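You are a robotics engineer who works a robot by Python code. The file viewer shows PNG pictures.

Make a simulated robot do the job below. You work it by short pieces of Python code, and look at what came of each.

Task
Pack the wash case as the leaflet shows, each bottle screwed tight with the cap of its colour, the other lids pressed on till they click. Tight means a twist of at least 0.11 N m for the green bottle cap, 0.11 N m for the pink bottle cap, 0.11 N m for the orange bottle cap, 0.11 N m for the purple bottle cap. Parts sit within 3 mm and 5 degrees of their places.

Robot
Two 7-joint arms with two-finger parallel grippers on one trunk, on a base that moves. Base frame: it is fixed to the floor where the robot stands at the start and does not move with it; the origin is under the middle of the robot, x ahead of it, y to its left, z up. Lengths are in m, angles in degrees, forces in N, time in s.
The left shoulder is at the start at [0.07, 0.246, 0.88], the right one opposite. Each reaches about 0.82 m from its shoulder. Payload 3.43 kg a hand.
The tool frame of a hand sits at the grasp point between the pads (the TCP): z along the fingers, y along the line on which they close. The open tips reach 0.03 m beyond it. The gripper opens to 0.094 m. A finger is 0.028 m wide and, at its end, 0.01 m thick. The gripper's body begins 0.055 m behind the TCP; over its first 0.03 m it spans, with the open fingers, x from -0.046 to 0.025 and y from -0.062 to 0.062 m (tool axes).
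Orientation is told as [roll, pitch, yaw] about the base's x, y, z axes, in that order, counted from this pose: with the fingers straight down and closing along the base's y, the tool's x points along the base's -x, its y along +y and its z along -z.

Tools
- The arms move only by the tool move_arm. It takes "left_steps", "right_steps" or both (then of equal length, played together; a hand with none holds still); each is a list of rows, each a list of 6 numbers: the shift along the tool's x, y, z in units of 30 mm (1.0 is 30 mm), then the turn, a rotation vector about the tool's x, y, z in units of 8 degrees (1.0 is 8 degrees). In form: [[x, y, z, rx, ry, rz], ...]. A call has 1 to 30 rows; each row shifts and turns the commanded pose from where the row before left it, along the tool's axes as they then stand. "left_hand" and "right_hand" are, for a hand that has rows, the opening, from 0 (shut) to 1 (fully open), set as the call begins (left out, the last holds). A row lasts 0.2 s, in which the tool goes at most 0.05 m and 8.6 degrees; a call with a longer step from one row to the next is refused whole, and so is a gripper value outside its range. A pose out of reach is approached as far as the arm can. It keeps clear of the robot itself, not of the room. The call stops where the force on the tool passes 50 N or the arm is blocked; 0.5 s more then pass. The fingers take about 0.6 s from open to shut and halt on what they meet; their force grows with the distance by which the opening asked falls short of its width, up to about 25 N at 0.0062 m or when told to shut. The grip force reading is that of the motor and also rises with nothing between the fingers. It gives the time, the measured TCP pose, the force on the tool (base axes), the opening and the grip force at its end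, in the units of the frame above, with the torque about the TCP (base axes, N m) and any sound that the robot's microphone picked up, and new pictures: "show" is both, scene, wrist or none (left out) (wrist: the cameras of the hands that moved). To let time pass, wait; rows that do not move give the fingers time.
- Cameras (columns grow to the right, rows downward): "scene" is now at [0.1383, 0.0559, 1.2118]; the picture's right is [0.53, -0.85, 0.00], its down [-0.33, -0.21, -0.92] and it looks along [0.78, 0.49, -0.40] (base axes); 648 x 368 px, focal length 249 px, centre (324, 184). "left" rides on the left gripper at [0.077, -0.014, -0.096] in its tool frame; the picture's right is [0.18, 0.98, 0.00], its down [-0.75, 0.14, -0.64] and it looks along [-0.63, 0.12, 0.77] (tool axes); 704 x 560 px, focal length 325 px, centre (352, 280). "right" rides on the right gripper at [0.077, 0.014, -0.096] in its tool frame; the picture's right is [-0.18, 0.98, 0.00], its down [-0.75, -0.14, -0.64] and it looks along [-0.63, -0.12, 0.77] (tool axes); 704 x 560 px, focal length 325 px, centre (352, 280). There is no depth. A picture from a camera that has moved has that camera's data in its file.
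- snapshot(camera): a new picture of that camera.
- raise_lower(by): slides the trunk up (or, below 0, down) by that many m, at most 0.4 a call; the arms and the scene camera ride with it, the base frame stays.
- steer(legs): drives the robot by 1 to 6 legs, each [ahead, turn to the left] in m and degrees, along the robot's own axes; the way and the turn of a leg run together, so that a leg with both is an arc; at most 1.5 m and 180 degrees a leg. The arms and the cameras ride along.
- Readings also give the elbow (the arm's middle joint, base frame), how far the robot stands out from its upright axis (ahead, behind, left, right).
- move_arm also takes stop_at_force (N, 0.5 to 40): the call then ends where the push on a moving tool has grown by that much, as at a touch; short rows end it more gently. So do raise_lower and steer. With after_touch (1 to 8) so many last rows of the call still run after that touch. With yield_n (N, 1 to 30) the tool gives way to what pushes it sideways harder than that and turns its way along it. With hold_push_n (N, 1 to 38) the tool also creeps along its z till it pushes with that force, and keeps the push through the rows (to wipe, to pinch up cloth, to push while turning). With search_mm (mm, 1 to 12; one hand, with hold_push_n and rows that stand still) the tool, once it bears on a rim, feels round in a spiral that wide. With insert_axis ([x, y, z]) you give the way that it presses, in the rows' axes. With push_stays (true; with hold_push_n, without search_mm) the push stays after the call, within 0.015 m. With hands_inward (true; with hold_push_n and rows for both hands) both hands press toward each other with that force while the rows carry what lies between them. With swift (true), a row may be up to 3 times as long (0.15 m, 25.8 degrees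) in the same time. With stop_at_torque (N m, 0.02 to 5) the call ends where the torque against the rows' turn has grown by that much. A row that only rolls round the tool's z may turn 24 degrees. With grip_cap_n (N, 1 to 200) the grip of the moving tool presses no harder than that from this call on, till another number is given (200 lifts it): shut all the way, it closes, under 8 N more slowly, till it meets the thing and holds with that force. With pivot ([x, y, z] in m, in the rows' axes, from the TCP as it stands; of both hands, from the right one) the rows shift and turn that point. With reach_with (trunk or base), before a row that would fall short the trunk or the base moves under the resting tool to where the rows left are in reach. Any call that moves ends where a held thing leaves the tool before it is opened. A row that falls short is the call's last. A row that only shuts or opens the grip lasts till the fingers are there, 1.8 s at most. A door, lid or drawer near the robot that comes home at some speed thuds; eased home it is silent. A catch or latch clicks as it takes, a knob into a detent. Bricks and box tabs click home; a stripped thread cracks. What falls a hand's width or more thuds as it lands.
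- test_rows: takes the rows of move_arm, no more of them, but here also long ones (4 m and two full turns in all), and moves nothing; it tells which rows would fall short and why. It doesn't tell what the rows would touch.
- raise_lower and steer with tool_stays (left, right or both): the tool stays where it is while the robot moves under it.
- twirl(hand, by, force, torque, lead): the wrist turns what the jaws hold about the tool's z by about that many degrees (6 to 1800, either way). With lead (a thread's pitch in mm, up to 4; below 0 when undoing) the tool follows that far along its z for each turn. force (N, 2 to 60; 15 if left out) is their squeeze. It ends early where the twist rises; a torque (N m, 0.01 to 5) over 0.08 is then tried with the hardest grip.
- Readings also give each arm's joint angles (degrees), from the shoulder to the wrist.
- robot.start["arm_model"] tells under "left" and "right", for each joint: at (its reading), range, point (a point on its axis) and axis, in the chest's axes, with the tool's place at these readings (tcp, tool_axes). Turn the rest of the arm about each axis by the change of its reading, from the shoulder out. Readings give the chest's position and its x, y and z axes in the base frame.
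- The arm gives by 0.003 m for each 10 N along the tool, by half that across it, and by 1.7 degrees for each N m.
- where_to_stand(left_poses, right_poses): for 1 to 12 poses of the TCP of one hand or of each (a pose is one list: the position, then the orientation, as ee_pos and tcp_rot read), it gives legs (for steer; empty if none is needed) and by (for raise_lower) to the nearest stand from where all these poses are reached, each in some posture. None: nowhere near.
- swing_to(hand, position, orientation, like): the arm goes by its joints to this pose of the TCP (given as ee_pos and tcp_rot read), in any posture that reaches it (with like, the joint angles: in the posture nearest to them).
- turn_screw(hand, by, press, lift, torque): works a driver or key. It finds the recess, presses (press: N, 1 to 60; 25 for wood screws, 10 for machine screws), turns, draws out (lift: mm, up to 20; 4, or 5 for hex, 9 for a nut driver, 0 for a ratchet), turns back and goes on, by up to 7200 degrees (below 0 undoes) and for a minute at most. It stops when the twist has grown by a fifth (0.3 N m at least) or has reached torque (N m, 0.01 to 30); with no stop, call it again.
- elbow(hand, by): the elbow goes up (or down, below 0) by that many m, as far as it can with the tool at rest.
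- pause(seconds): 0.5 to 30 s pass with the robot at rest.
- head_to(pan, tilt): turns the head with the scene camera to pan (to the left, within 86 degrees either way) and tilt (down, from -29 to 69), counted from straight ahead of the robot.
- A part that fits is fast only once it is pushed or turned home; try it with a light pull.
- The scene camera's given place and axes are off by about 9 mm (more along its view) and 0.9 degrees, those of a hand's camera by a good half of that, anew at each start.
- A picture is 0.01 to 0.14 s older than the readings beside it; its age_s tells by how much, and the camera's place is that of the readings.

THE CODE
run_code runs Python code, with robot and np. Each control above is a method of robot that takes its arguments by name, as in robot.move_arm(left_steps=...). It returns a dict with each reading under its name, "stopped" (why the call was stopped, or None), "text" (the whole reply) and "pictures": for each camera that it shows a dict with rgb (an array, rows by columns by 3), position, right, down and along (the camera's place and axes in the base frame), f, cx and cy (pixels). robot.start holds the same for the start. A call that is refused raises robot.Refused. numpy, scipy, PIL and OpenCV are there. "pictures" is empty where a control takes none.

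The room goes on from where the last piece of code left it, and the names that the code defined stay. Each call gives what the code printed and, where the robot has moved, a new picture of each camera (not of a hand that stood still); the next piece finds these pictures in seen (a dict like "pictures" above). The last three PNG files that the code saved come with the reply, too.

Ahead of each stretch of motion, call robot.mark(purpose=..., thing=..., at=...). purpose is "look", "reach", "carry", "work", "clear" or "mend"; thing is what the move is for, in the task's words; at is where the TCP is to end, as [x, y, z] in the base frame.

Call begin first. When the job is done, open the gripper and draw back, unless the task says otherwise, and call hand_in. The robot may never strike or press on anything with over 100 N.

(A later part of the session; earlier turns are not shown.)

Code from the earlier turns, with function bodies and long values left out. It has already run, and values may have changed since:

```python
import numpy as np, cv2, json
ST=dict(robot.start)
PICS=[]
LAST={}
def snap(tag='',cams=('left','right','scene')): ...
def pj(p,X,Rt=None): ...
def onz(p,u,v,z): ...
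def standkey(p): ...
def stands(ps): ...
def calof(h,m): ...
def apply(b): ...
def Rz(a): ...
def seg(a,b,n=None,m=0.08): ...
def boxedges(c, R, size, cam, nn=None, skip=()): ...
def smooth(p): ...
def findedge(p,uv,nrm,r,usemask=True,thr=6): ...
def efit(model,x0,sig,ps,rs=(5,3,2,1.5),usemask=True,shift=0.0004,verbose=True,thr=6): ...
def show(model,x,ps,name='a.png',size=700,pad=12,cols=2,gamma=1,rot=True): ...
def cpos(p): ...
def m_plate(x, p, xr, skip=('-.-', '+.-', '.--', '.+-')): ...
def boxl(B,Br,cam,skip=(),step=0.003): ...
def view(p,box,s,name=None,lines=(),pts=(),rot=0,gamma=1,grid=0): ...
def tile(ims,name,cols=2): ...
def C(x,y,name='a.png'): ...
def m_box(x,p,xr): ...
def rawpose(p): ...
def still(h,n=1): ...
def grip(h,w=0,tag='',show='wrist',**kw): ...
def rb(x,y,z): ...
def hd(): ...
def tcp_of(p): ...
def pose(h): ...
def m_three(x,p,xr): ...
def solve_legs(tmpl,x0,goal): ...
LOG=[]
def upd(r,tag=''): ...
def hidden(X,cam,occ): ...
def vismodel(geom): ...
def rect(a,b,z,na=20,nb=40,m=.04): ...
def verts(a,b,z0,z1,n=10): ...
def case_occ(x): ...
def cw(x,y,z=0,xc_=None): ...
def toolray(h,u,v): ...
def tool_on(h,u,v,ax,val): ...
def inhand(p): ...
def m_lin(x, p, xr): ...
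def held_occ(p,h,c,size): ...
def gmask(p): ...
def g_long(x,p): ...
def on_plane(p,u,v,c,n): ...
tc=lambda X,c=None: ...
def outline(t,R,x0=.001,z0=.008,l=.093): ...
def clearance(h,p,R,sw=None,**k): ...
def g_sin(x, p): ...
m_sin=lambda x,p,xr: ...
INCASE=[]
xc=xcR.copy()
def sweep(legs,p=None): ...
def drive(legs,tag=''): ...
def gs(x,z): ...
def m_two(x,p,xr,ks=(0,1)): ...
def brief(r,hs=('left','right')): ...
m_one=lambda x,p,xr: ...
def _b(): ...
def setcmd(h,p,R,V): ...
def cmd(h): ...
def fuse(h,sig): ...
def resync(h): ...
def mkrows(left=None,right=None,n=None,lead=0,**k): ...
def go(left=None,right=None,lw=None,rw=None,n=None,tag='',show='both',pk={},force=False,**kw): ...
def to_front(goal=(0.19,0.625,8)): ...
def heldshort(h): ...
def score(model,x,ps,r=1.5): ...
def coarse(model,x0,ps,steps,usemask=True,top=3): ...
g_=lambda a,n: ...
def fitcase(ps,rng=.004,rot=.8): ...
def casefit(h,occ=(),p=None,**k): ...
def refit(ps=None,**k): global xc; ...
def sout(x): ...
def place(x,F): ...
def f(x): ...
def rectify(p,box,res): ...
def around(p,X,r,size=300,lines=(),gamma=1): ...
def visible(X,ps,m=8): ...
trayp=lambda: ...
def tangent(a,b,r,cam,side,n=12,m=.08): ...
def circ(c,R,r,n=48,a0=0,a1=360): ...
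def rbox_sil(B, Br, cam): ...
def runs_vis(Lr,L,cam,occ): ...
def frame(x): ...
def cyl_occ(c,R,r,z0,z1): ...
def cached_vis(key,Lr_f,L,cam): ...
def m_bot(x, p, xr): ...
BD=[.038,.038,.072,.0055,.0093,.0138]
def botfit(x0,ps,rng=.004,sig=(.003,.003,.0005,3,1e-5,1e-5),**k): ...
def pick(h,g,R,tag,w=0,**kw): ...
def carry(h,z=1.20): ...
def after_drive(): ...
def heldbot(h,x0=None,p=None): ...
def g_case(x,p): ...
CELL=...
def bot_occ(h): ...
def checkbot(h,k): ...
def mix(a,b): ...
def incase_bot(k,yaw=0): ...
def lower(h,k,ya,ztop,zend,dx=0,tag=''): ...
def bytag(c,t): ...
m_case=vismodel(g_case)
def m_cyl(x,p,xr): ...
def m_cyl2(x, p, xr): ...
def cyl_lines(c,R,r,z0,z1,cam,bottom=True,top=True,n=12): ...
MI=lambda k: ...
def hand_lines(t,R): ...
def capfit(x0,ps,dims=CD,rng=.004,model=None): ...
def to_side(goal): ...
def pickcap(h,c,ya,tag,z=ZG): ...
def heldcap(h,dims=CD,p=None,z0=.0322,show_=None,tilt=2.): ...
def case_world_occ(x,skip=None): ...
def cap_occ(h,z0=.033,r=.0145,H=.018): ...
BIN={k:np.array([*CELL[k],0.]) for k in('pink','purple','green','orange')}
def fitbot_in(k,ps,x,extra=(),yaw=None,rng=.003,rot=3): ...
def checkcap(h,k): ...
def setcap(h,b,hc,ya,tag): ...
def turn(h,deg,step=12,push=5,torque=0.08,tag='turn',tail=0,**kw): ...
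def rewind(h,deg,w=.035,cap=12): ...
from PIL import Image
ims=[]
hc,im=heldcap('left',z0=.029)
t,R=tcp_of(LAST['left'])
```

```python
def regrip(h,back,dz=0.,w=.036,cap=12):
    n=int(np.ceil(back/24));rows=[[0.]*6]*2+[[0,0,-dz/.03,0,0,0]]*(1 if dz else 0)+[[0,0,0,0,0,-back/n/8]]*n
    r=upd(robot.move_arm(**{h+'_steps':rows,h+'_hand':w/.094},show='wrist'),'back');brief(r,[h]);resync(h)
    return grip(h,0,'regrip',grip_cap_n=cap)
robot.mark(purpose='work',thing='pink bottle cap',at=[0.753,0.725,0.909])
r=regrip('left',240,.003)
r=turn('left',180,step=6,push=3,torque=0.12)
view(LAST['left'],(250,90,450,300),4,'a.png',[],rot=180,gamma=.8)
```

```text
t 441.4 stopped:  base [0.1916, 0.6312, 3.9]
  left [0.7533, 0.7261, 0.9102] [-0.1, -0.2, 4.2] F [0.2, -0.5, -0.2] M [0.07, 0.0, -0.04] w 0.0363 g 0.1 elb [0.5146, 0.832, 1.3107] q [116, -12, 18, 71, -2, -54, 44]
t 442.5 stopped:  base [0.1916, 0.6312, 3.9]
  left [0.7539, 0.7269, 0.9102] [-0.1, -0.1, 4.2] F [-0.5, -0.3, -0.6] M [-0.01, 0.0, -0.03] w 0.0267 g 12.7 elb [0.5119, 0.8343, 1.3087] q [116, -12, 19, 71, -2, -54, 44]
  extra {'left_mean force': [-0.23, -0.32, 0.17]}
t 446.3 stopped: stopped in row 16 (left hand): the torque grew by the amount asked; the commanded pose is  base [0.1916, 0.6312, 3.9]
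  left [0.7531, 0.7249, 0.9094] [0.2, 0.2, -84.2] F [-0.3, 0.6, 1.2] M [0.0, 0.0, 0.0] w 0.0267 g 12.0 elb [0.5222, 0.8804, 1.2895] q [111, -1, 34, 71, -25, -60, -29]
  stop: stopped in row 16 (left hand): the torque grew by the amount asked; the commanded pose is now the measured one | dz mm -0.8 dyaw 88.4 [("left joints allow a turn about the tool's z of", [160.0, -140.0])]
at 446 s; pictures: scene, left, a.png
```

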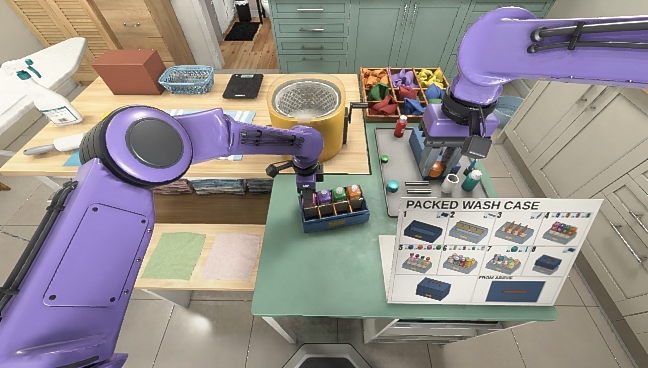

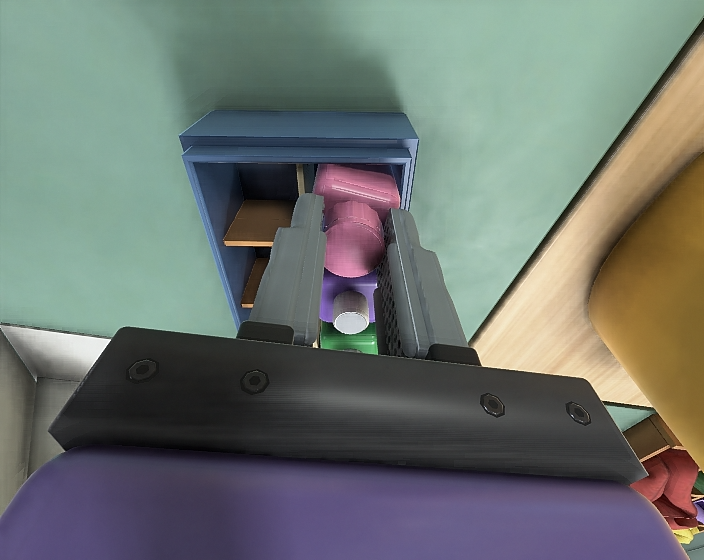

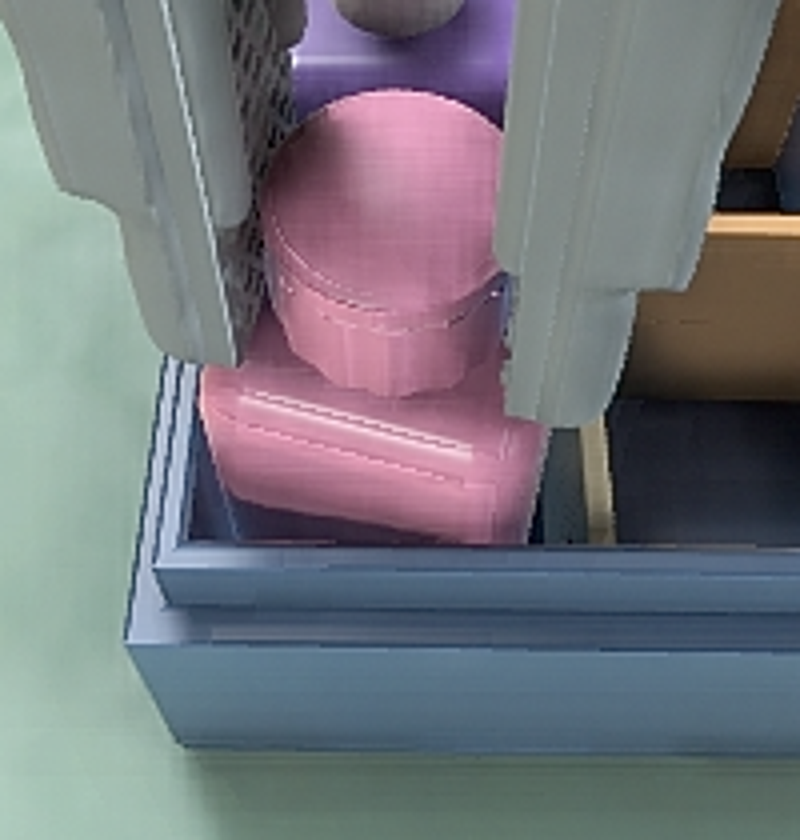

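```python
print(LOG[-1]); print(BIN,INCASE, xc)
P=LAST['left'];x=casefit('left',cap_occ('left'));b=fitbot_in('pink',[P],x,cap_occ('left'),yaw=-12,rot=9)
view(P,(160,90,450,370),3.4,'a.png',[pj(P,l) for l in m_bot(b,P,b)]+[pj(P,l) for l in m_case(x,P,x)],rot=180,gamma=.8)
```

```text
time: 446.3
left_ee_pos: [0.7531, 0.7249, 0.9094]
left_tcp_rot: [0.2, 0.2, -84.2]
left_wrist_force: [-0.3, 0.6, 1.2]
left_moment: [0.0, 0.0, 0.0]
left_width: 0.0267
left_grip_force: 12.0
left_joint angles: [110.8, -0.9, 33.5, 70.8, -25.0, -60.4, -29.4]
left_elbow: [0.5222, 0.8804, 1.2895]
right_ee_pos: [0.6527, 0.461, 1.1676]
right_tcp_rot: [-0.1, 0.0, 3.6]
right_wrist_force: [-0.6, 1.0, 0.4]
right_moment: [-0.02, -0.04, 0.01]
right_width: 0.0264
right_grip_force: 24.9
right_joint angles: [160.9, 31.0, 29.5, 110.0, -13.6, -84.9, 62.2]
right_elbow: [0.397, 0.2621, 1.4441]
left joints allow a turn about the tool's z of: [160.0, -140.0]
trunk travel left (down, up): [-0.79, 0.05]
robot x, y, heading: [0.1916, 0.6312, 3.9]
stands out: [0.626, 0.272, 0.31, 0.46]
chest position: [0.1909, 0.6309, 1.2097]
chest axes: [[0.9975, 0.0705, 0.0], [-0.0705, 0.9975, 0.0001], [0.0, -0.0001, 1.0]]
head pan, tilt: [0.0, 52.0]
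stops so far: 2
stopped in row 16 (left hand): the torque grew by the amount asked; the commanded pose is now the measured one
{'pink': array([0.024, 0.072, 0.   ]), 'purple': array([0.024 , 0.0237, 0.    ]), 'green': array([ 0.024 , -0.0243,  0.    ]), 'orange': array([ 0.024, -0.072,  0.   ])} [('box', array([ 0.024 ,  0.072 , -0.0195]), array([[1., 0., 0.],
       [0., 1., 0.],
       [0., 0., 1.]]), [0.038, 0.038, 0.072]), ('cyl', array([0.024 , 0.072 , 0.0245]), array([[1., 0., 0.],
       [0., 1., 0.],
       [0., 0., 1.]]), (0.0095, 0.016)), ('box', array([ 0.024 ,  0.0237, -0.0195]), array([[1., 0., 0.],
       [0., 1., 0.],
       [0., 0., 1.]]), [0.038, 0.038, 0.072]), ('cyl', array([0.024 , 0.0237, 0.0245]), array([[1., 0., 0.],
       [0., 1., 0.],
       [0., 0., 1.]]), (0.0095, 0.016)), ('box', array([ 0.024 , -0.072 , -0.0195]), array([[1., 0., 0.],
       [0., 1., 0.],
       [0., 0., 1.]]), [0.038, 0.038, 0.072]), ('cyl', array([ 0.024 , -0.072 ,  0.0245]), array([[1., 0., 0.],
       [0., 1., 0.],
       [0., 0., 1.]]), (0.0095, 0.016)), ('box', array([ 0.024 , -0.0243, -0.0195]), array([[1., 0., 0.],
       [0., 1., 0.],
       [0., 0., 1.]]), [0.038, 0.038, 0.072]), ('cyl', array([ 0.024 , -0.0243,  0.0245]), array([[1., 0., 0.],
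       [0., 1., 0.],
       [0., 0., 1.]]), (0.0095, 0.016))] [ 0.7499  0.6496  0.859  16.0281  0.1005  0.1966  0.0936  0.1904  0.1085  0.2062  0.0104  0.0594  0.0565]
case [ 0.7498  0.6483  0.8597 15.7311] score 0.24 tcp in case [23.6582 72.6674 49.9881] cmd [23.6582 72.6674 49.9881] rot rel [  0.1039   0.2584 -99.8464]
pink rel cell mm [ 0.1123  0.0049 -0.0163] yaw -19.8 score 0.44
at 446 s; pictures: a.png
```

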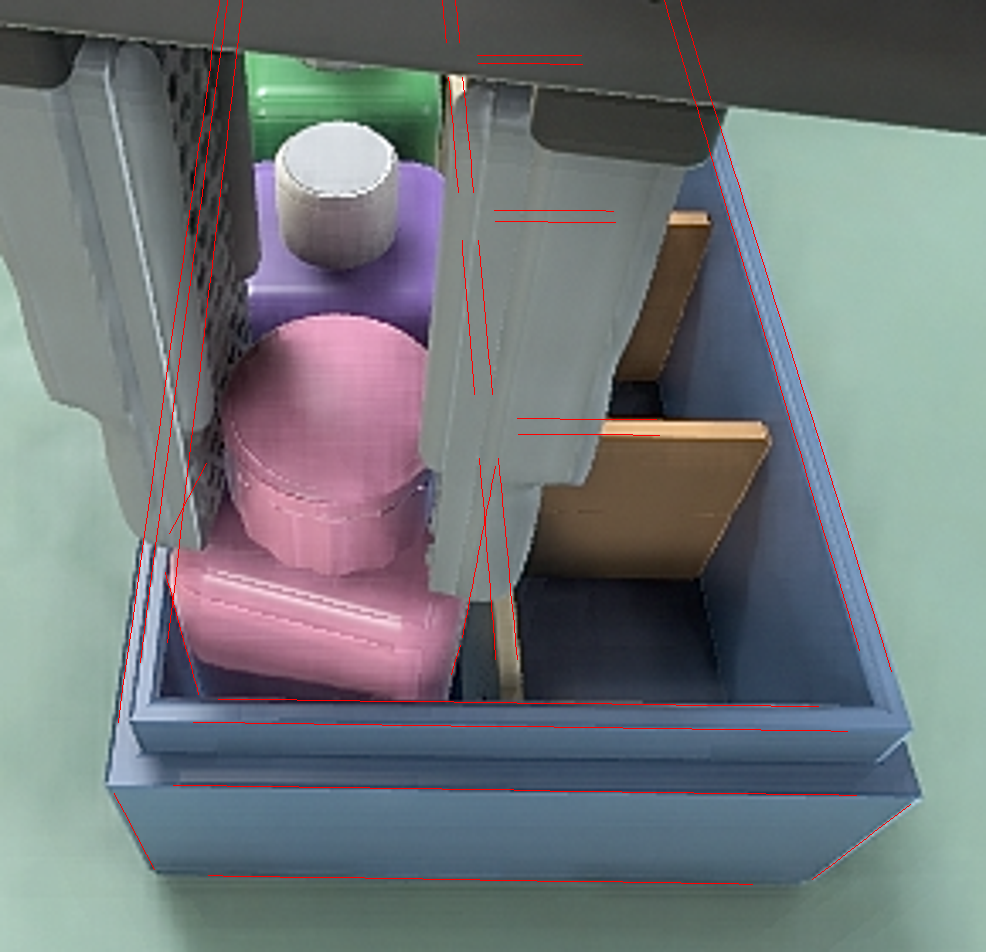

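```python
r=turn('left',30,step=3,push=5,torque=0.17)
P=LAST['left'];x=casefit('left',cap_occ('left'));b=fitbot_in('pink',[P],x,cap_occ('left'),yaw=-18,rot=9)
view(P,(260,130,440,290),5,'a.png',[pj(P,l) for l in m_bot(b,P,b)],rot=180,gamma=.8)
```

```text
t 447.5 stopped: stopped in row 4 (left hand): the torque grew by the amount asked; the commanded pose is n base [0.1916, 0.6312, 3.9]
  left [0.753, 0.7246, 0.9087] [0.0, 0.2, -89.6] F [-1.0, -0.4, -0.1] M [-0.03, 0.03, 0.0] w 0.0267 g 12.0 elb [0.5256, 0.8807, 1.2874] q [110, 0, 34, 70, -26, -61, -34]
  stop: stopped in row 4 (left hand): the torque grew by the amount asked; the commanded pose is now the measured one | dz mm -0.7 dyaw 5.4 [("left joints allow a turn about the tool's z of", [160.0, -150.0])]
case [ 0.75    0.6491  0.8603 15.7021] score 0.27 tcp in case [23.6998 71.509  48.8522] cmd [23.6998 71.509  48.8522] rot rel [   0.0091    0.272  -105.3321]
pink rel cell mm [-0.4534 -1.2    -0.0001] yaw -27.0 score 0.11
at 448 s; pictures: scene, left, a.png
```

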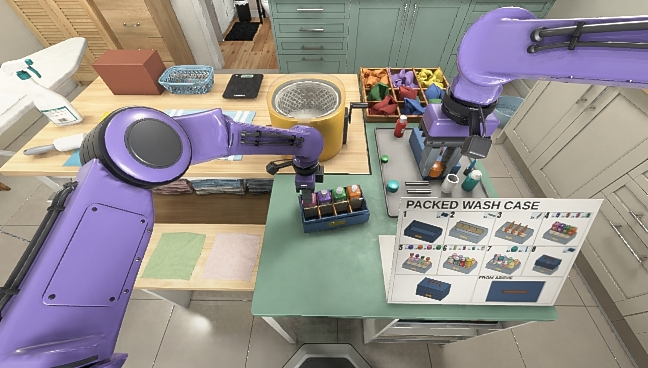

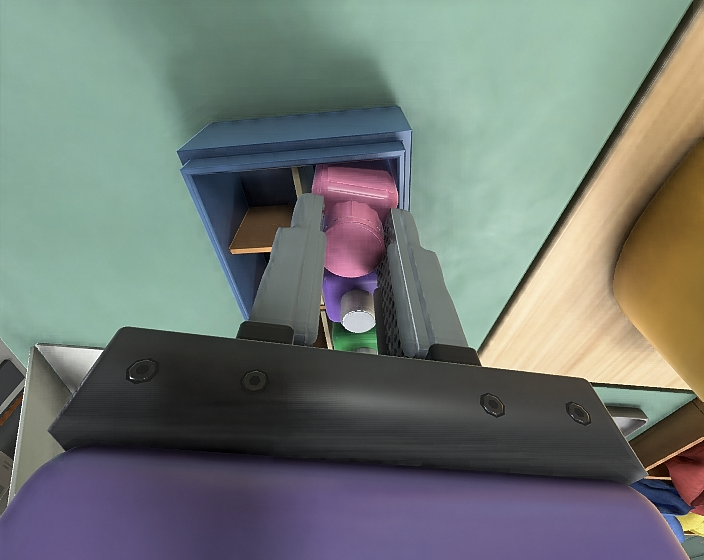

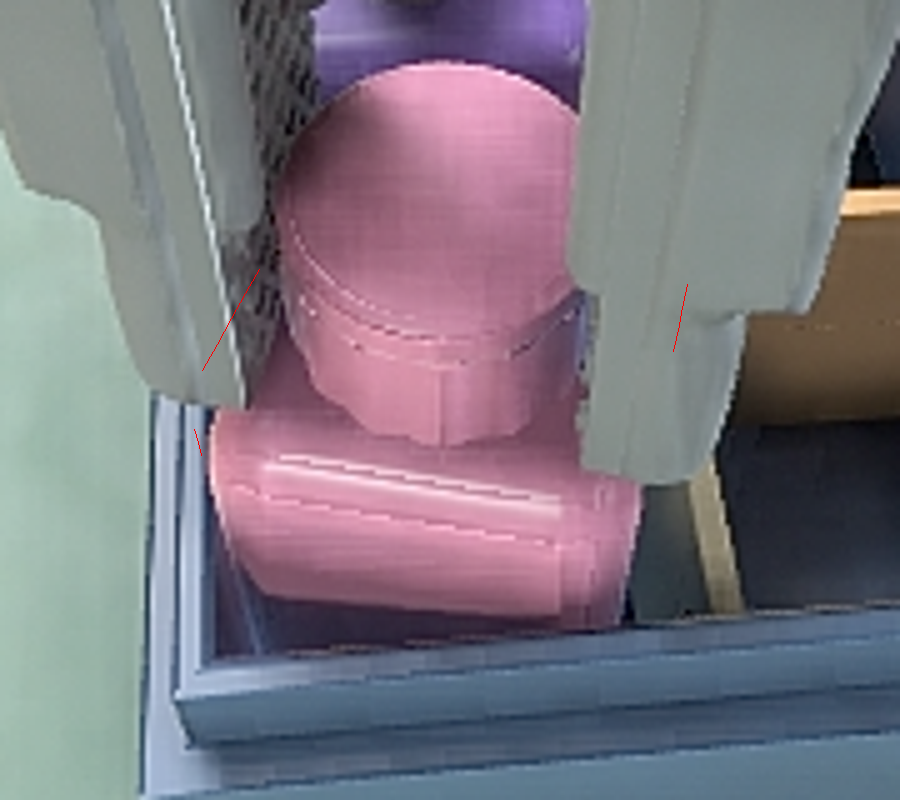

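```python
print(BD)
def ang(a,b,z):
    A,B=onz(*C(*a),z),onz(*C(*b),z);d=B-A;return (np.degrees(np.arctan2(d[1],d[0]))-x[3]+45)%90-45,tc(A,x)*1e3,tc(B,x)*1e3
print(ang((232,487),(590,548),.8761-.004));print(ang((280,458),(560,503),.8761-.001))
print(ang((205,665),(880,608),.8596))
```

```text
[0.038, 0.038, 0.072, 0.0055, 0.0093, 0.0138]
(np.float64(-14.884716707014235), array([43.4728, 84.8345, 11.8303]), array([13.3835, 92.832 , 11.8303]))
(np.float64(-14.48583890981621), array([39.06  , 83.9494, 14.8303]), array([15.7092, 89.9821, 14.8303]))
(np.float64(0.10159136097894361), array([47.1413, 95.4618, -0.6697]), array([-13.2986,  95.3546,  -0.6697]))
at 448 s; pictures: none, as the robot has not moved
```

```python
robot.mark(purpose='work',thing='pink bottle, label square to the front',at=[0.753,0.7246,0.909])
r=turn('left',-14.7,step=3,push=0,torque=0.08)
P=LAST['left'];x=casefit('left',cap_occ('left'));b=fitbot_in('pink',[P],x,cap_occ('left'),yaw=0,rot=4)
view(P,(260,130,440,290),5,'a.png',[pj(P,l) for l in m_bot(b,P,b)],rot=180,gamma=.8)
```

```text
t 449.1 stopped:  base [0.1916, 0.6312, 3.9]
  left [0.7527, 0.7251, 0.9087] [0.1, 0.2, -75.0] F [-0.3, 0.4, 3.0] M [-0.03, 0.04, 0.01] w 0.0267 g 12.5 elb [0.5233, 0.8721, 1.2915] q [112, -2, 31, 70, -22, -60, -22]
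  stop: None | dz mm 0.0 dyaw 345.4 [("left joints allow a turn about the tool's z of", [170.0, -130.0])]
case [ 0.7503  0.6493  0.8585 15.8046] score 0.26 tcp in case [23.973  72.1308 49.8846] cmd [23.973  72.1308 49.8846] rot rel [  0.0902   0.2425 -90.7911]
pink rel cell mm [-1.4719  2.9439  0.0094] yaw -4.0 score 0.44
at 449 s; pictures: scene, left, a.png
```

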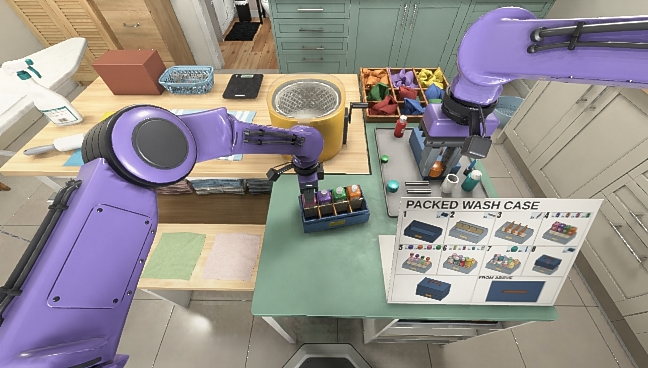

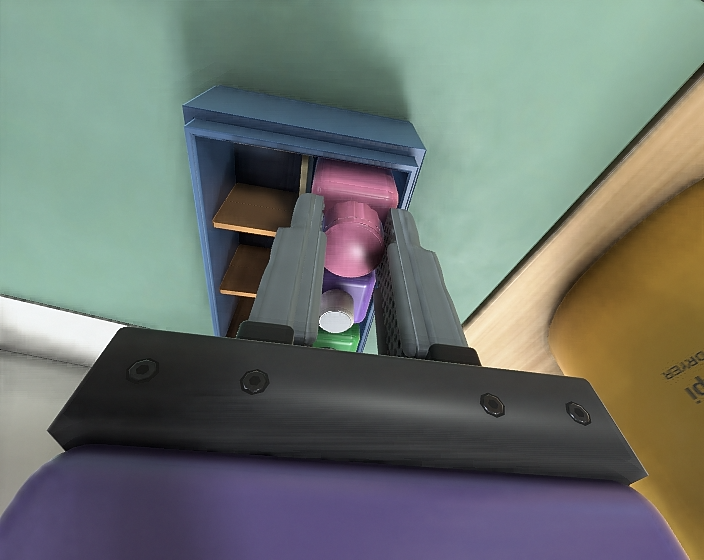

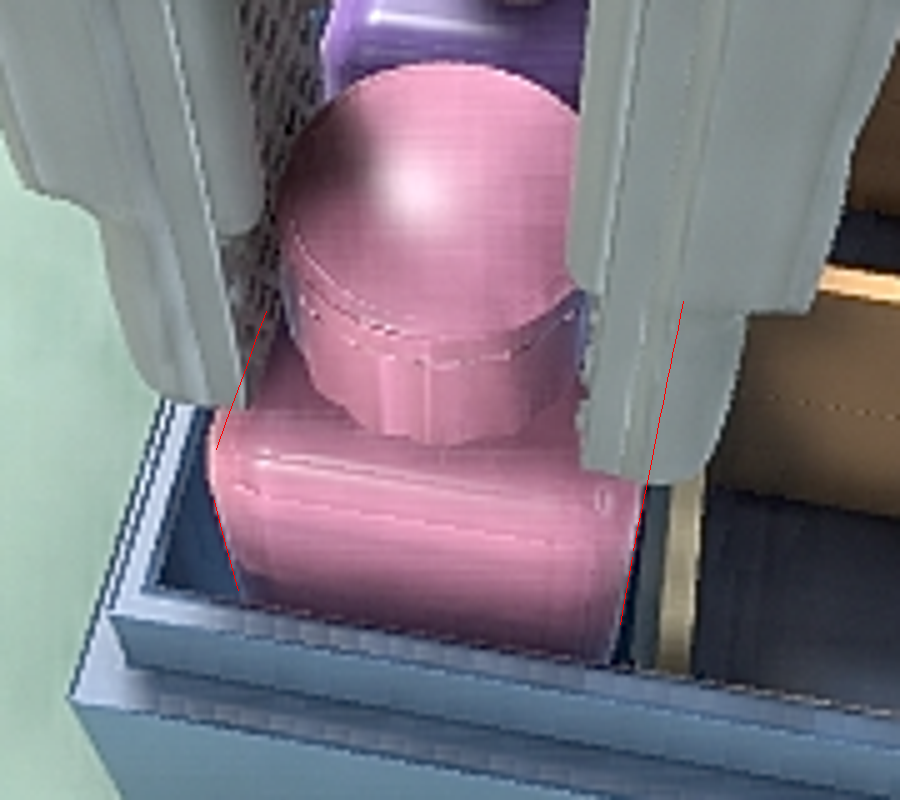

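```python
print(ang((235,487),(575,548),.8761-.004))
print(carry('left',1.17))
t,R=pose('left');ho=cw(*CELL['orange'],.088)
L=[(t+[0,0,.06],R),(np.r_[.70,.80,1.09],[0,0,-35]),carry('left',1.17)]
Rr=[(np.r_[.745,.545,1.13],[0,0,95]),(ho+[0,0,.05],[0,0,185]),(ho,[0,0,206])]
rows=mkrows(L,Rr);print(len(rows['left_steps']));print(robot.test_rows(**rows)['text'])
```

```text
(np.float64(-0.8967214389325022), array([39.4094, 90.2297, 13.5654]), array([ 9.9311, 90.6911, 13.5654]))
(array([0.6256, 0.8813, 1.17  ]), [0, 0, 3.9])
29
every row is in reach
at 449 s; pictures: scene
```

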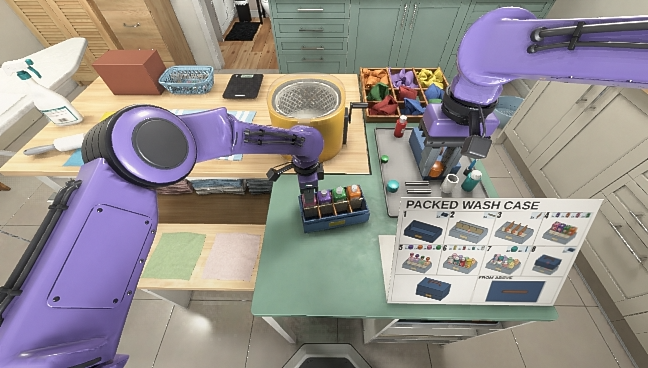

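```python
robot.mark(purpose='clear',thing='pink bottle cap',at=[0.753,0.725,0.909])
grip('left',.040,'openpink',show='none',grip_cap_n=200)
robot.mark(purpose='carry',thing='orange bottle cap',at=ho.tolist())
r=go(left=L,right=Rr,tag='hoverorangecap')
INCASE[1]=('cyl',np.array([.024,.072,.026]),np.eye(3),(.014,.018));m_case=vismodel(g_case)
hc,x,b=checkcap('right','orange')
```

```text
t 449.9 stopped:  base [0.1916, 0.6312, 3.9]
  left [0.7531, 0.7261, 0.908] [0.1, 0.3, -75.0] F [-0.5, 0.0, 0.2] M [-0.02, 0.01, 0.0] w 0.0408 g 0.0 elb [0.5233, 0.8713, 1.2927] q [111, -2, 31, 70, -22, -59, -22]
  extra {'left_mean force': [0.05, -0.25, 0.65]}
t 456.2 stopped:  base [0.1916, 0.6312, 3.9]
  left [0.6253, 0.8804, 1.1709] [0.2, -0.4, 3.9] F [-0.4, 0.3, 0.2] M [-0.01, 0.02, 0.0] w 0.0408 g 0.1 elb [0.3172, 0.9475, 1.4834] q [170, 14, 13, 110, 3, -74, 39]
  right [0.7939, 0.5882, 0.9468] [0.0, -0.1, -154.2] F [0.1, -0.5, -0.4] M [0.03, 0.0, 0.01] w 0.0264 g 25.2 elb [0.5677, 0.3477, 1.2074] q [90, 18, 76, 66, -56, -93, -126]
right in hand [  0.001   -0.       0.0313  -0.     179.9328   0.3443] score 0.32
case [ 0.7501  0.6506  0.8605 15.8107] score 0.49 tcp in case [ 23.7928 -72.7116  86.8654] cmd [ 23.8159 -72.7855  86.6062] rot rel [   0.079    -0.0692 -170.0029]
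orange rel cell mm [-0.002   0.2311  1.0714] yaw -0.7 score 0.68
cap rim - neck top (case axes) mm [ 0.779  -0.7683 24.1872]  cmd-pose [ 0.0231 -0.0739 -0.2592]
at 456 s; pictures: scene, right, left, a.png
```

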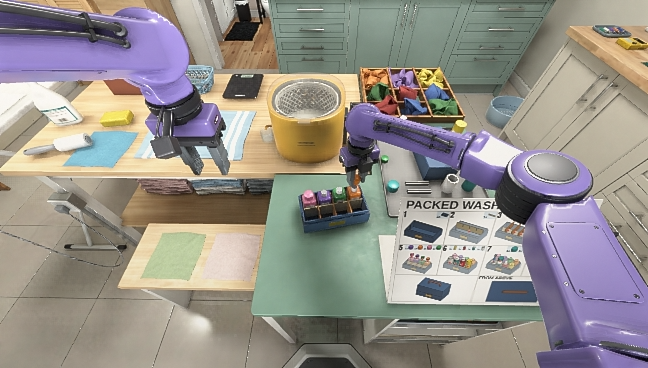

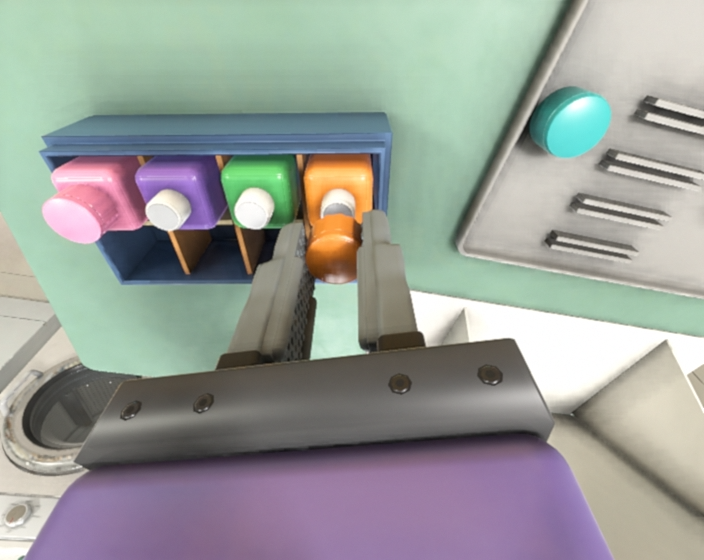

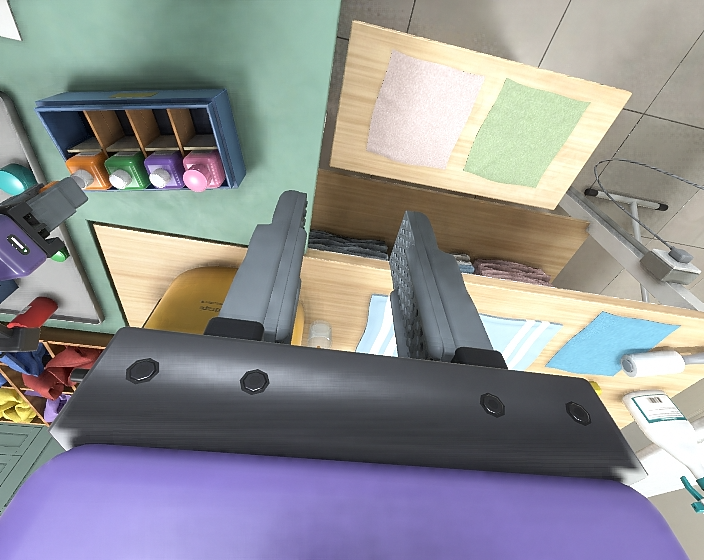

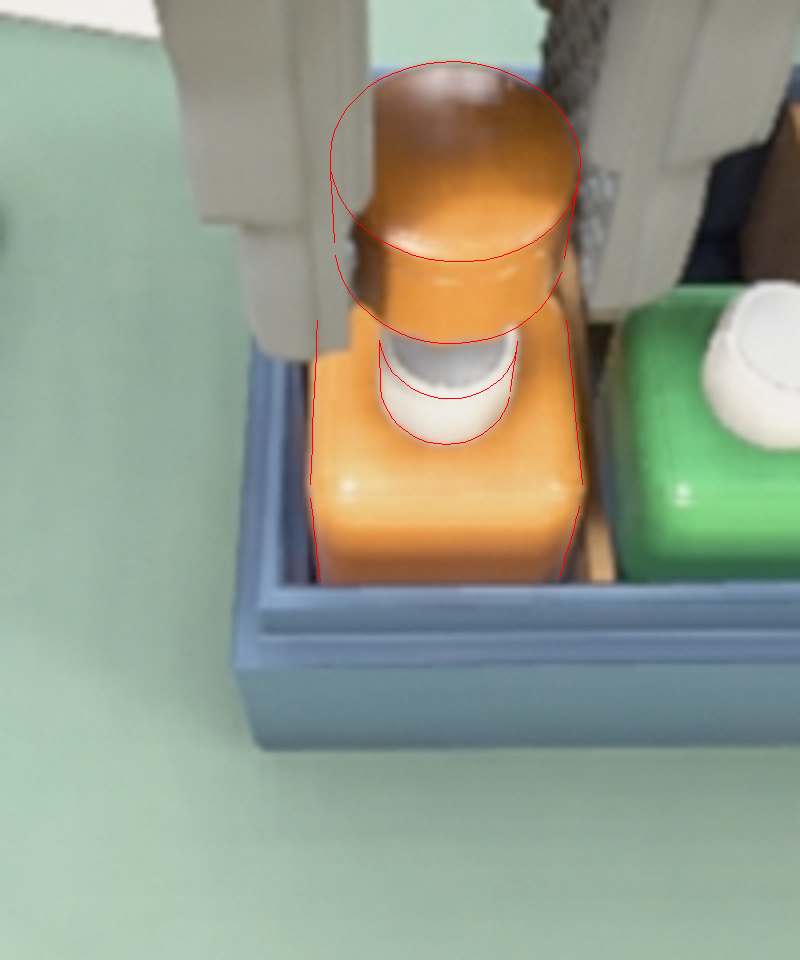

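```python
hc[0]=.0005;hc[2]=.032
robot.mark(purpose='carry',thing='orange bottle cap',at=(b[:3]+[0,0,.11]).tolist())
r=setcap('right',b,hc,206,'setorangecap')
print([ (k,v) for k,v in r.items() if 'joints allow' in k])
view(LAST['right'],(250,90,450,300),4,'a.png',[],rot=180,gamma=.8)
```

```text
t 459.9 stopped: stopped in row 16 (right hand): the force on the tool changed by as much as was asked; the base [0.1916, 0.6312, 3.9]
  right [0.7916, 0.5882, 0.9139] [0.0, -0.2, -154.2] F [-0.3, 0.6, -0.2] M [0.01, 0.03, -0.02] w 0.0264 g 24.5 elb [0.5672, 0.3516, 1.1918] q [88, 17, 74, 64, -59, -89, -128]
cap rim - neck top mm [-1.1523 -0.4934 -9.376 ]
[("right joints allow a turn about the tool's z of", [340.0, -50.0])]
at 460 s; pictures: scene, right, a.png
```

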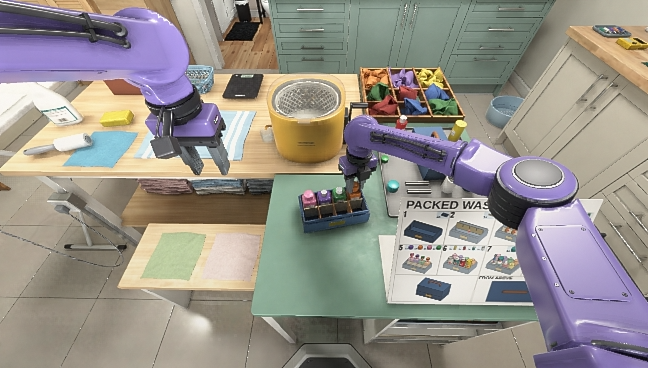

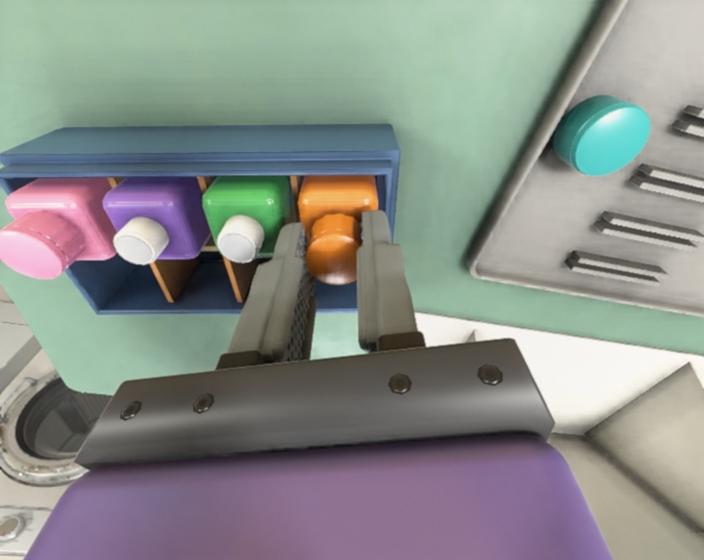

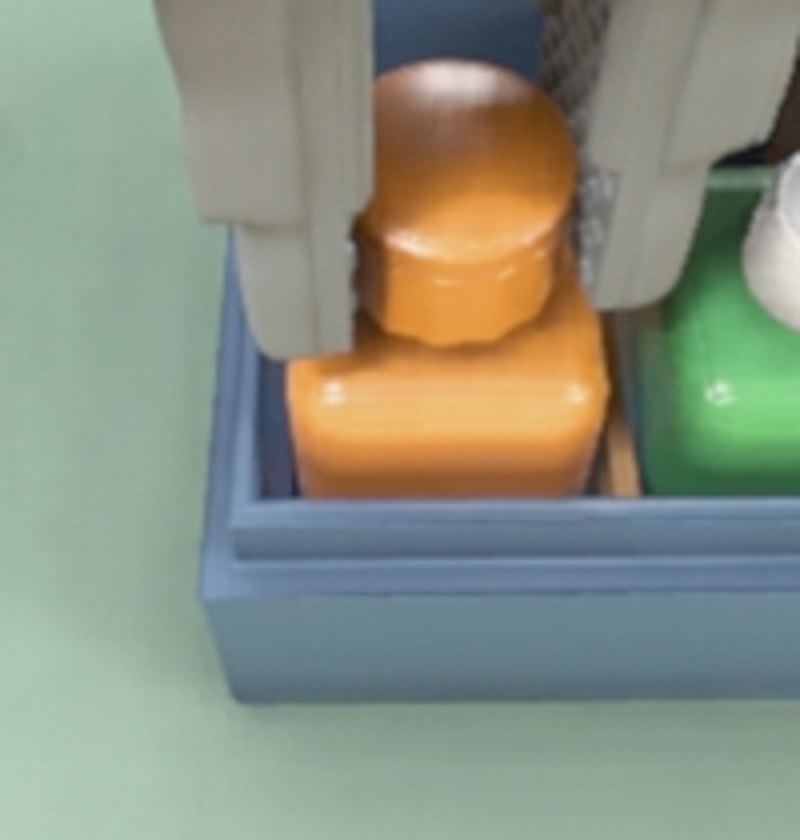

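```python
robot.mark(purpose='work',thing='orange bottle cap',at=[0.792,0.588,0.911])
r=turn('right',330,step=11,push=4,torque=0.12)
view(LAST['right'],(250,90,450,300),4,'a.png',[],rot=180,gamma=.8)
```

```text
t 466.4 stopped:  base [0.1916, 0.6312, 3.9]
  right [0.7924, 0.5886, 0.913] [0.0, -0.1, -124.3] F [0.3, -0.7, 2.6] M [0.0, 0.02, 0.05] w 0.0264 g 24.6 elb [0.5374, 0.4953, 1.2992] q [115, -17, 5, 64, 18, -58, 159]
  stop: None | dz mm -0.9 dyaw 330.1 [("right joints allow a turn about the tool's z of", [10.0, -360.0])]
at 466 s; pictures: scene, right, a.png
```

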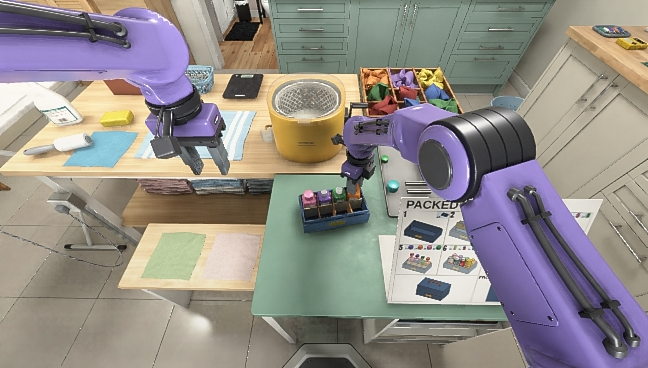

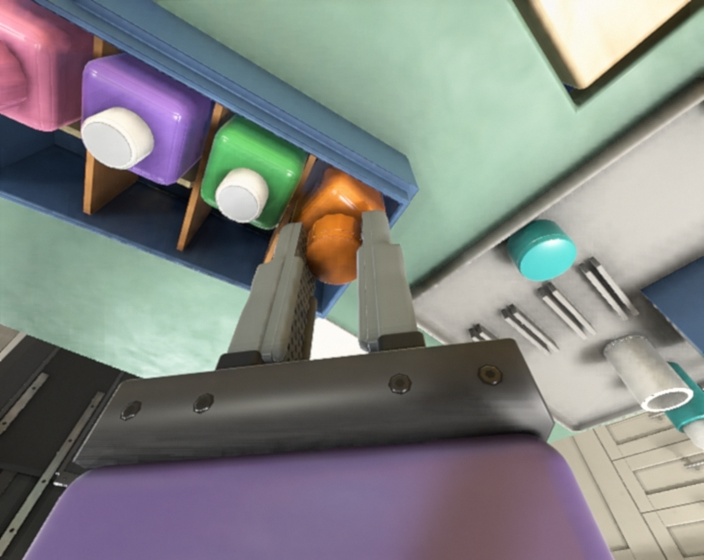

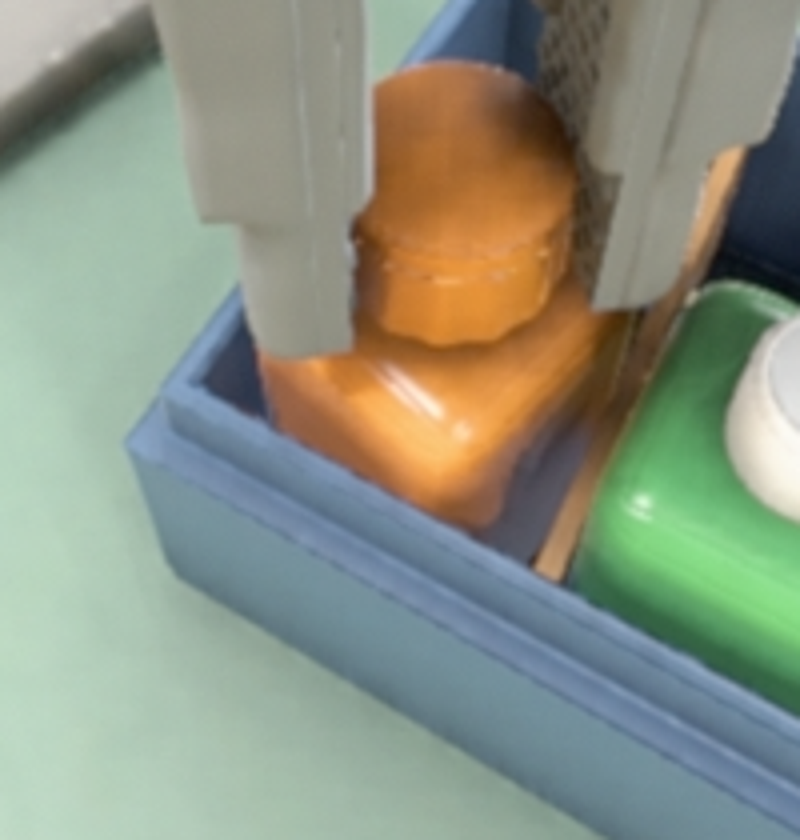

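```python
def turn2(h,degs,push=3,torque=.16,tag='turn',**kw):
    rows=[[0,0,0,0,0,d/8] for d in degs];z0=ST[h+'_ee_pos'][2];y0=ST[h+'_tcp_rot'][2]
    r=upd(robot.move_arm(**{h+'_steps':rows},show='both',hold_push_n=push,stop_at_torque=torque,**kw),tag);brief(r,[h]);resync(h)
    print('  stop:',r['stopped'],'| dz mm',round((r[h+'_ee_pos'][2]-z0)*1e3,1),'dyaw',round((y0-r[h+'_tcp_rot'][2])%360,1),[v for k,v in r.items() if 'joints allow' in k]);return r
r=regrip('right',345,.001)
r=turn2('right',[13]*22+[7]*8)
view(LAST['right'],(250,90,450,300),4,'a.png',[],rot=180,gamma=.8)
```

```text
t 470.8 stopped:  base [0.1916, 0.6312, 3.9]
  right [0.7926, 0.5881, 0.9131] [0.2, -0.2, -139.0] F [-0.4, -0.4, -0.6] M [-0.04, 0.03, 0.03] w 0.0363 g 0.0 elb [0.5687, 0.358, 1.2095] q [92, 15, 67, 65, -54, -84, -146]
t 472.0 stopped:  base [0.1916, 0.6312, 3.9]
  right [0.7926, 0.5884, 0.9129] [0.2, -0.2, -139.0] F [-1.3, -0.1, -0.4] M [0.02, 0.01, 0.02] w 0.0266 g 12.3 elb [0.5655, 0.3594, 1.209] q [92, 15, 67, 64, -54, -84, -146]
  extra {'right_mean force': [-0.18, -0.16, 0.11]}
t 478.7 stopped:  base [0.1916, 0.6312, 3.9]
  right [0.7915, 0.5893, 0.9105] [0.2, 0.1, -121.2] F [0.4, -2.3, 3.0] M [-0.05, -0.07, -0.02] w 0.0266 g 12.2 elb [0.5245, 0.5128, 1.2928] q [115, -22, -2, 65, 30, -58, 150]
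  stop: None | dz mm -2.4 dyaw 342.2 [[0.0, -360.0]]
at 479 s; pictures: scene, right, a.png
```

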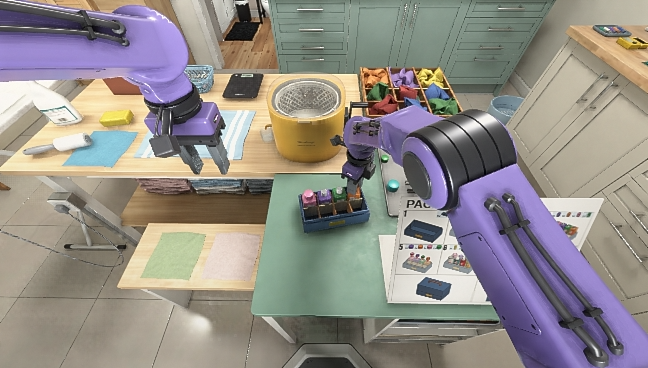

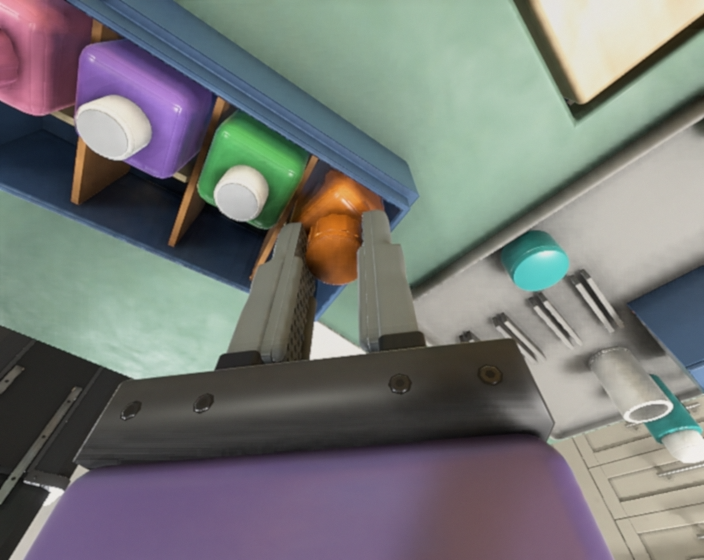

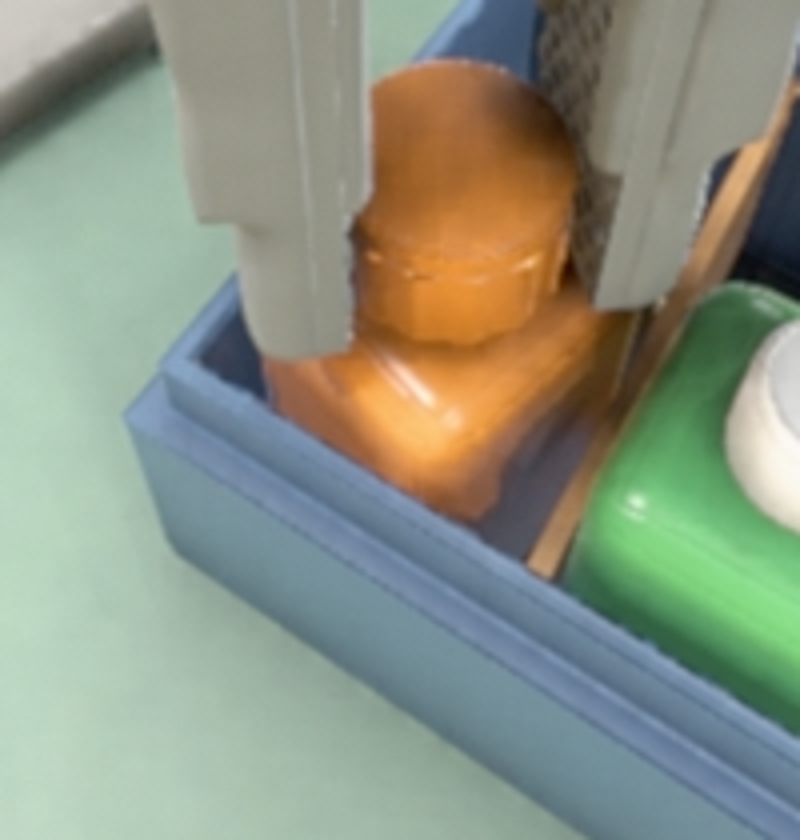

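```python
r=regrip('right',190,.001)
r=turn2('right',[6]*30,push=4,torque=.17)
P=LAST['right'];x=casefit('right',cap_occ('right'))
view(P,(250,120,430,290),5,'a.png',[],rot=180,gamma=.8)
```

```text
t 481.5 stopped:  base [0.1916, 0.6312, 3.9]
  right [0.7914, 0.5893, 0.9104] [0.0, 0.1, 69.0] F [-0.8, 0.4, 0.0] M [-0.03, 0.01, 0.01] w 0.0356 g 0.0 elb [0.5646, 0.4017, 1.2674] q [106, 5, 39, 65, -30, -67, -7]
t 482.6 stopped:  base [0.1916, 0.6312, 3.9]
  right [0.7916, 0.5894, 0.911] [0.1, 0.1, 69.2] F [1.5, 0.5, 0.5] M [0.01, 0.0, -0.01] w 0.0265 g 11.5 elb [0.5623, 0.4034, 1.2644] q [106, 5, 39, 65, -30, -67, -8]
  extra {'right_mean force': [0.57, 0.14, 0.14]}
t 485.5 stopped: stopped in row 10 (right hand): the torque grew by the amount asked; the commanded pose is base [0.1916, 0.6312, 3.9]
  right [0.7916, 0.5898, 0.9105] [0.1, -0.1, 12.7] F [0.9, -0.9, 0.1] M [-0.03, 0.04, 0.02] w 0.0267 g 11.9 elb [0.5586, 0.4346, 1.2855] q [110, -2, 27, 65, -15, -61, 40]
  stop: stopped in row 10 (right hand): the torque grew by the amount asked; the commanded pose is now the measured one | dz mm -0.5 dyaw 56.5 [[150.0, -240.0]]
case [ 0.7494  0.6518  0.8592 15.7017] score 0.39 tcp in case [ 23.7854 -72.0723  50.2082] cmd [ 23.7854 -72.0723  50.2082] rot rel [ 0.0507 -0.0658 -3.035 ]
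at 486 s; pictures: scene, right, a.png
```

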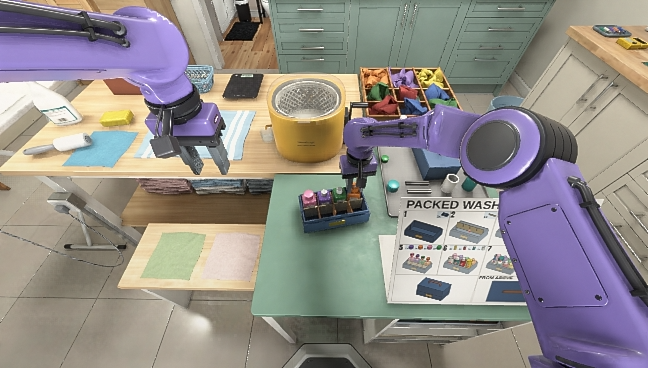

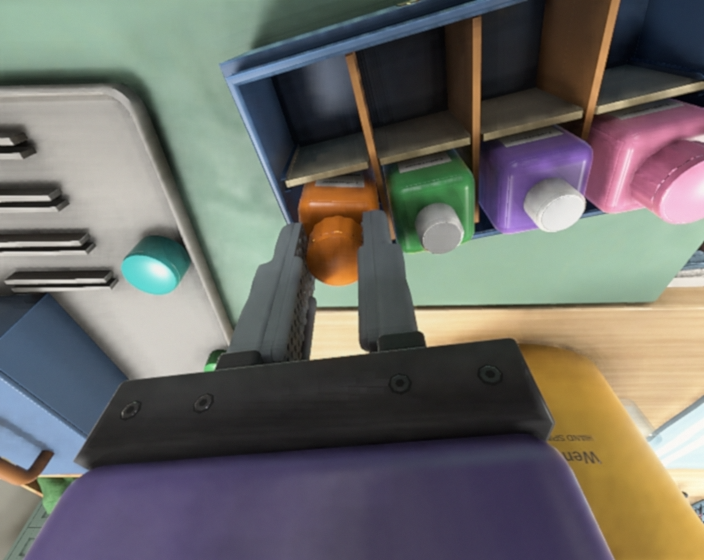

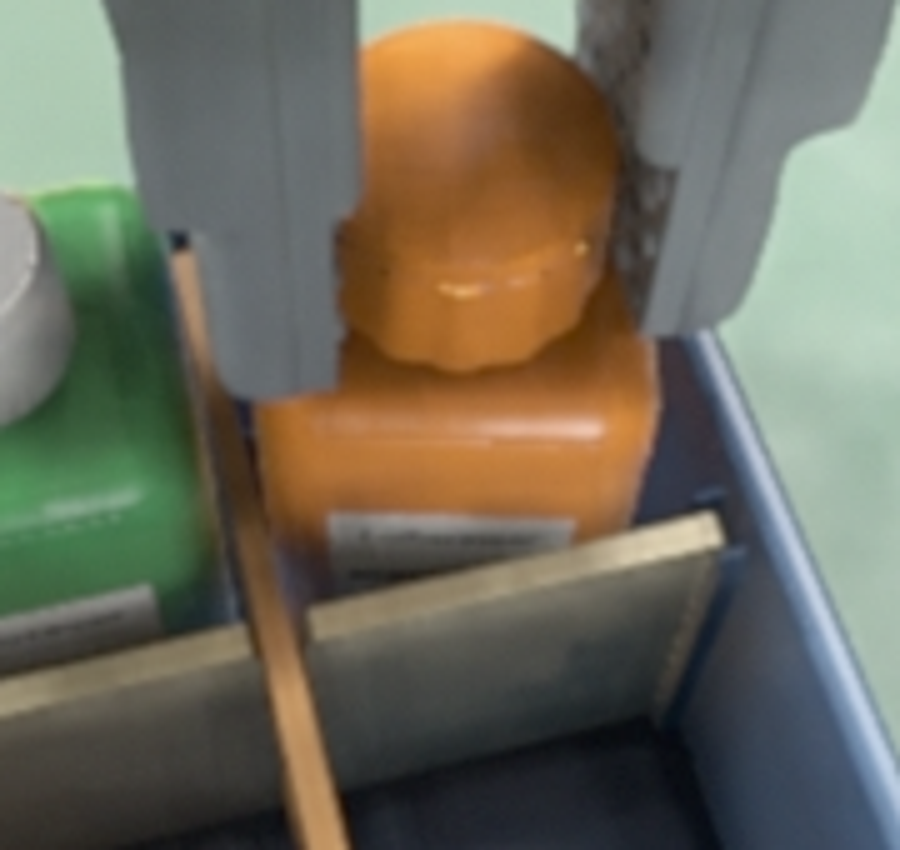

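```python
a1=ang((328,514),(575,521),.864);print(a1);print(ang((320,428),(600,428),.8745));print(ang((310,608),(715,512),.8536))
robot.mark(purpose='work',thing='orange bottle, label square to the front',at=[0.7916,0.5898,0.9105])
back=float(np.clip(-a1[0],10,17));print(back)
r=turn('right',-back,step=3,push=0,torque=0.08)
P=LAST['right'];x=casefit('right',cap_occ('right'))
view(P,(250,120,430,290),5,'a.png',[],rot=180,gamma=.8)
print(ang((328,514),(575,521),.864))
```

```text
(np.float64(-15.22067088107383), array([  6.0535, -54.8703,   4.7873]), array([ -0.0937, -77.4637,   4.7873]))
(np.float64(-13.502549330876263), array([  9.6371, -55.1856,  15.2873]), array([  3.6586, -80.0828,  15.2873]))
(np.float64(0.1085088975471109), array([  1.6309, -51.8286,  -5.6127]), array([  1.7107, -93.9426,  -5.6127]))
15.22067088107383
t 486.9 stopped:  base [0.1916, 0.6312, 3.9]
  right [0.7919, 0.5898, 0.9105] [0.1, -0.1, 27.7] F [-0.2, -0.7, 0.9] M [0.01, 0.0, -0.02] w 0.0267 g 11.7 elb [0.5599, 0.4262, 1.279] q [109, 0, 29, 65, -18, -62, 27]
  stop: None | dz mm 0.0 dyaw 345.0 [("right joints allow a turn about the tool's z of", [170.0, -220.0])]
case [ 0.7492  0.6532  0.8602 15.6374] score 0.46 tcp in case [ 23.9474 -73.5258  50.1182] cmd [ 23.9474 -73.5258  50.1182] rot rel [ 0.0828 -0.1171 12.1043]
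(np.float64(-0.10032026722832654), array([  2.7574, -61.4745,   3.8361]), array([  2.7162, -85.024 ,   3.8361]))
at 487 s; pictures: scene, right, a.png
```

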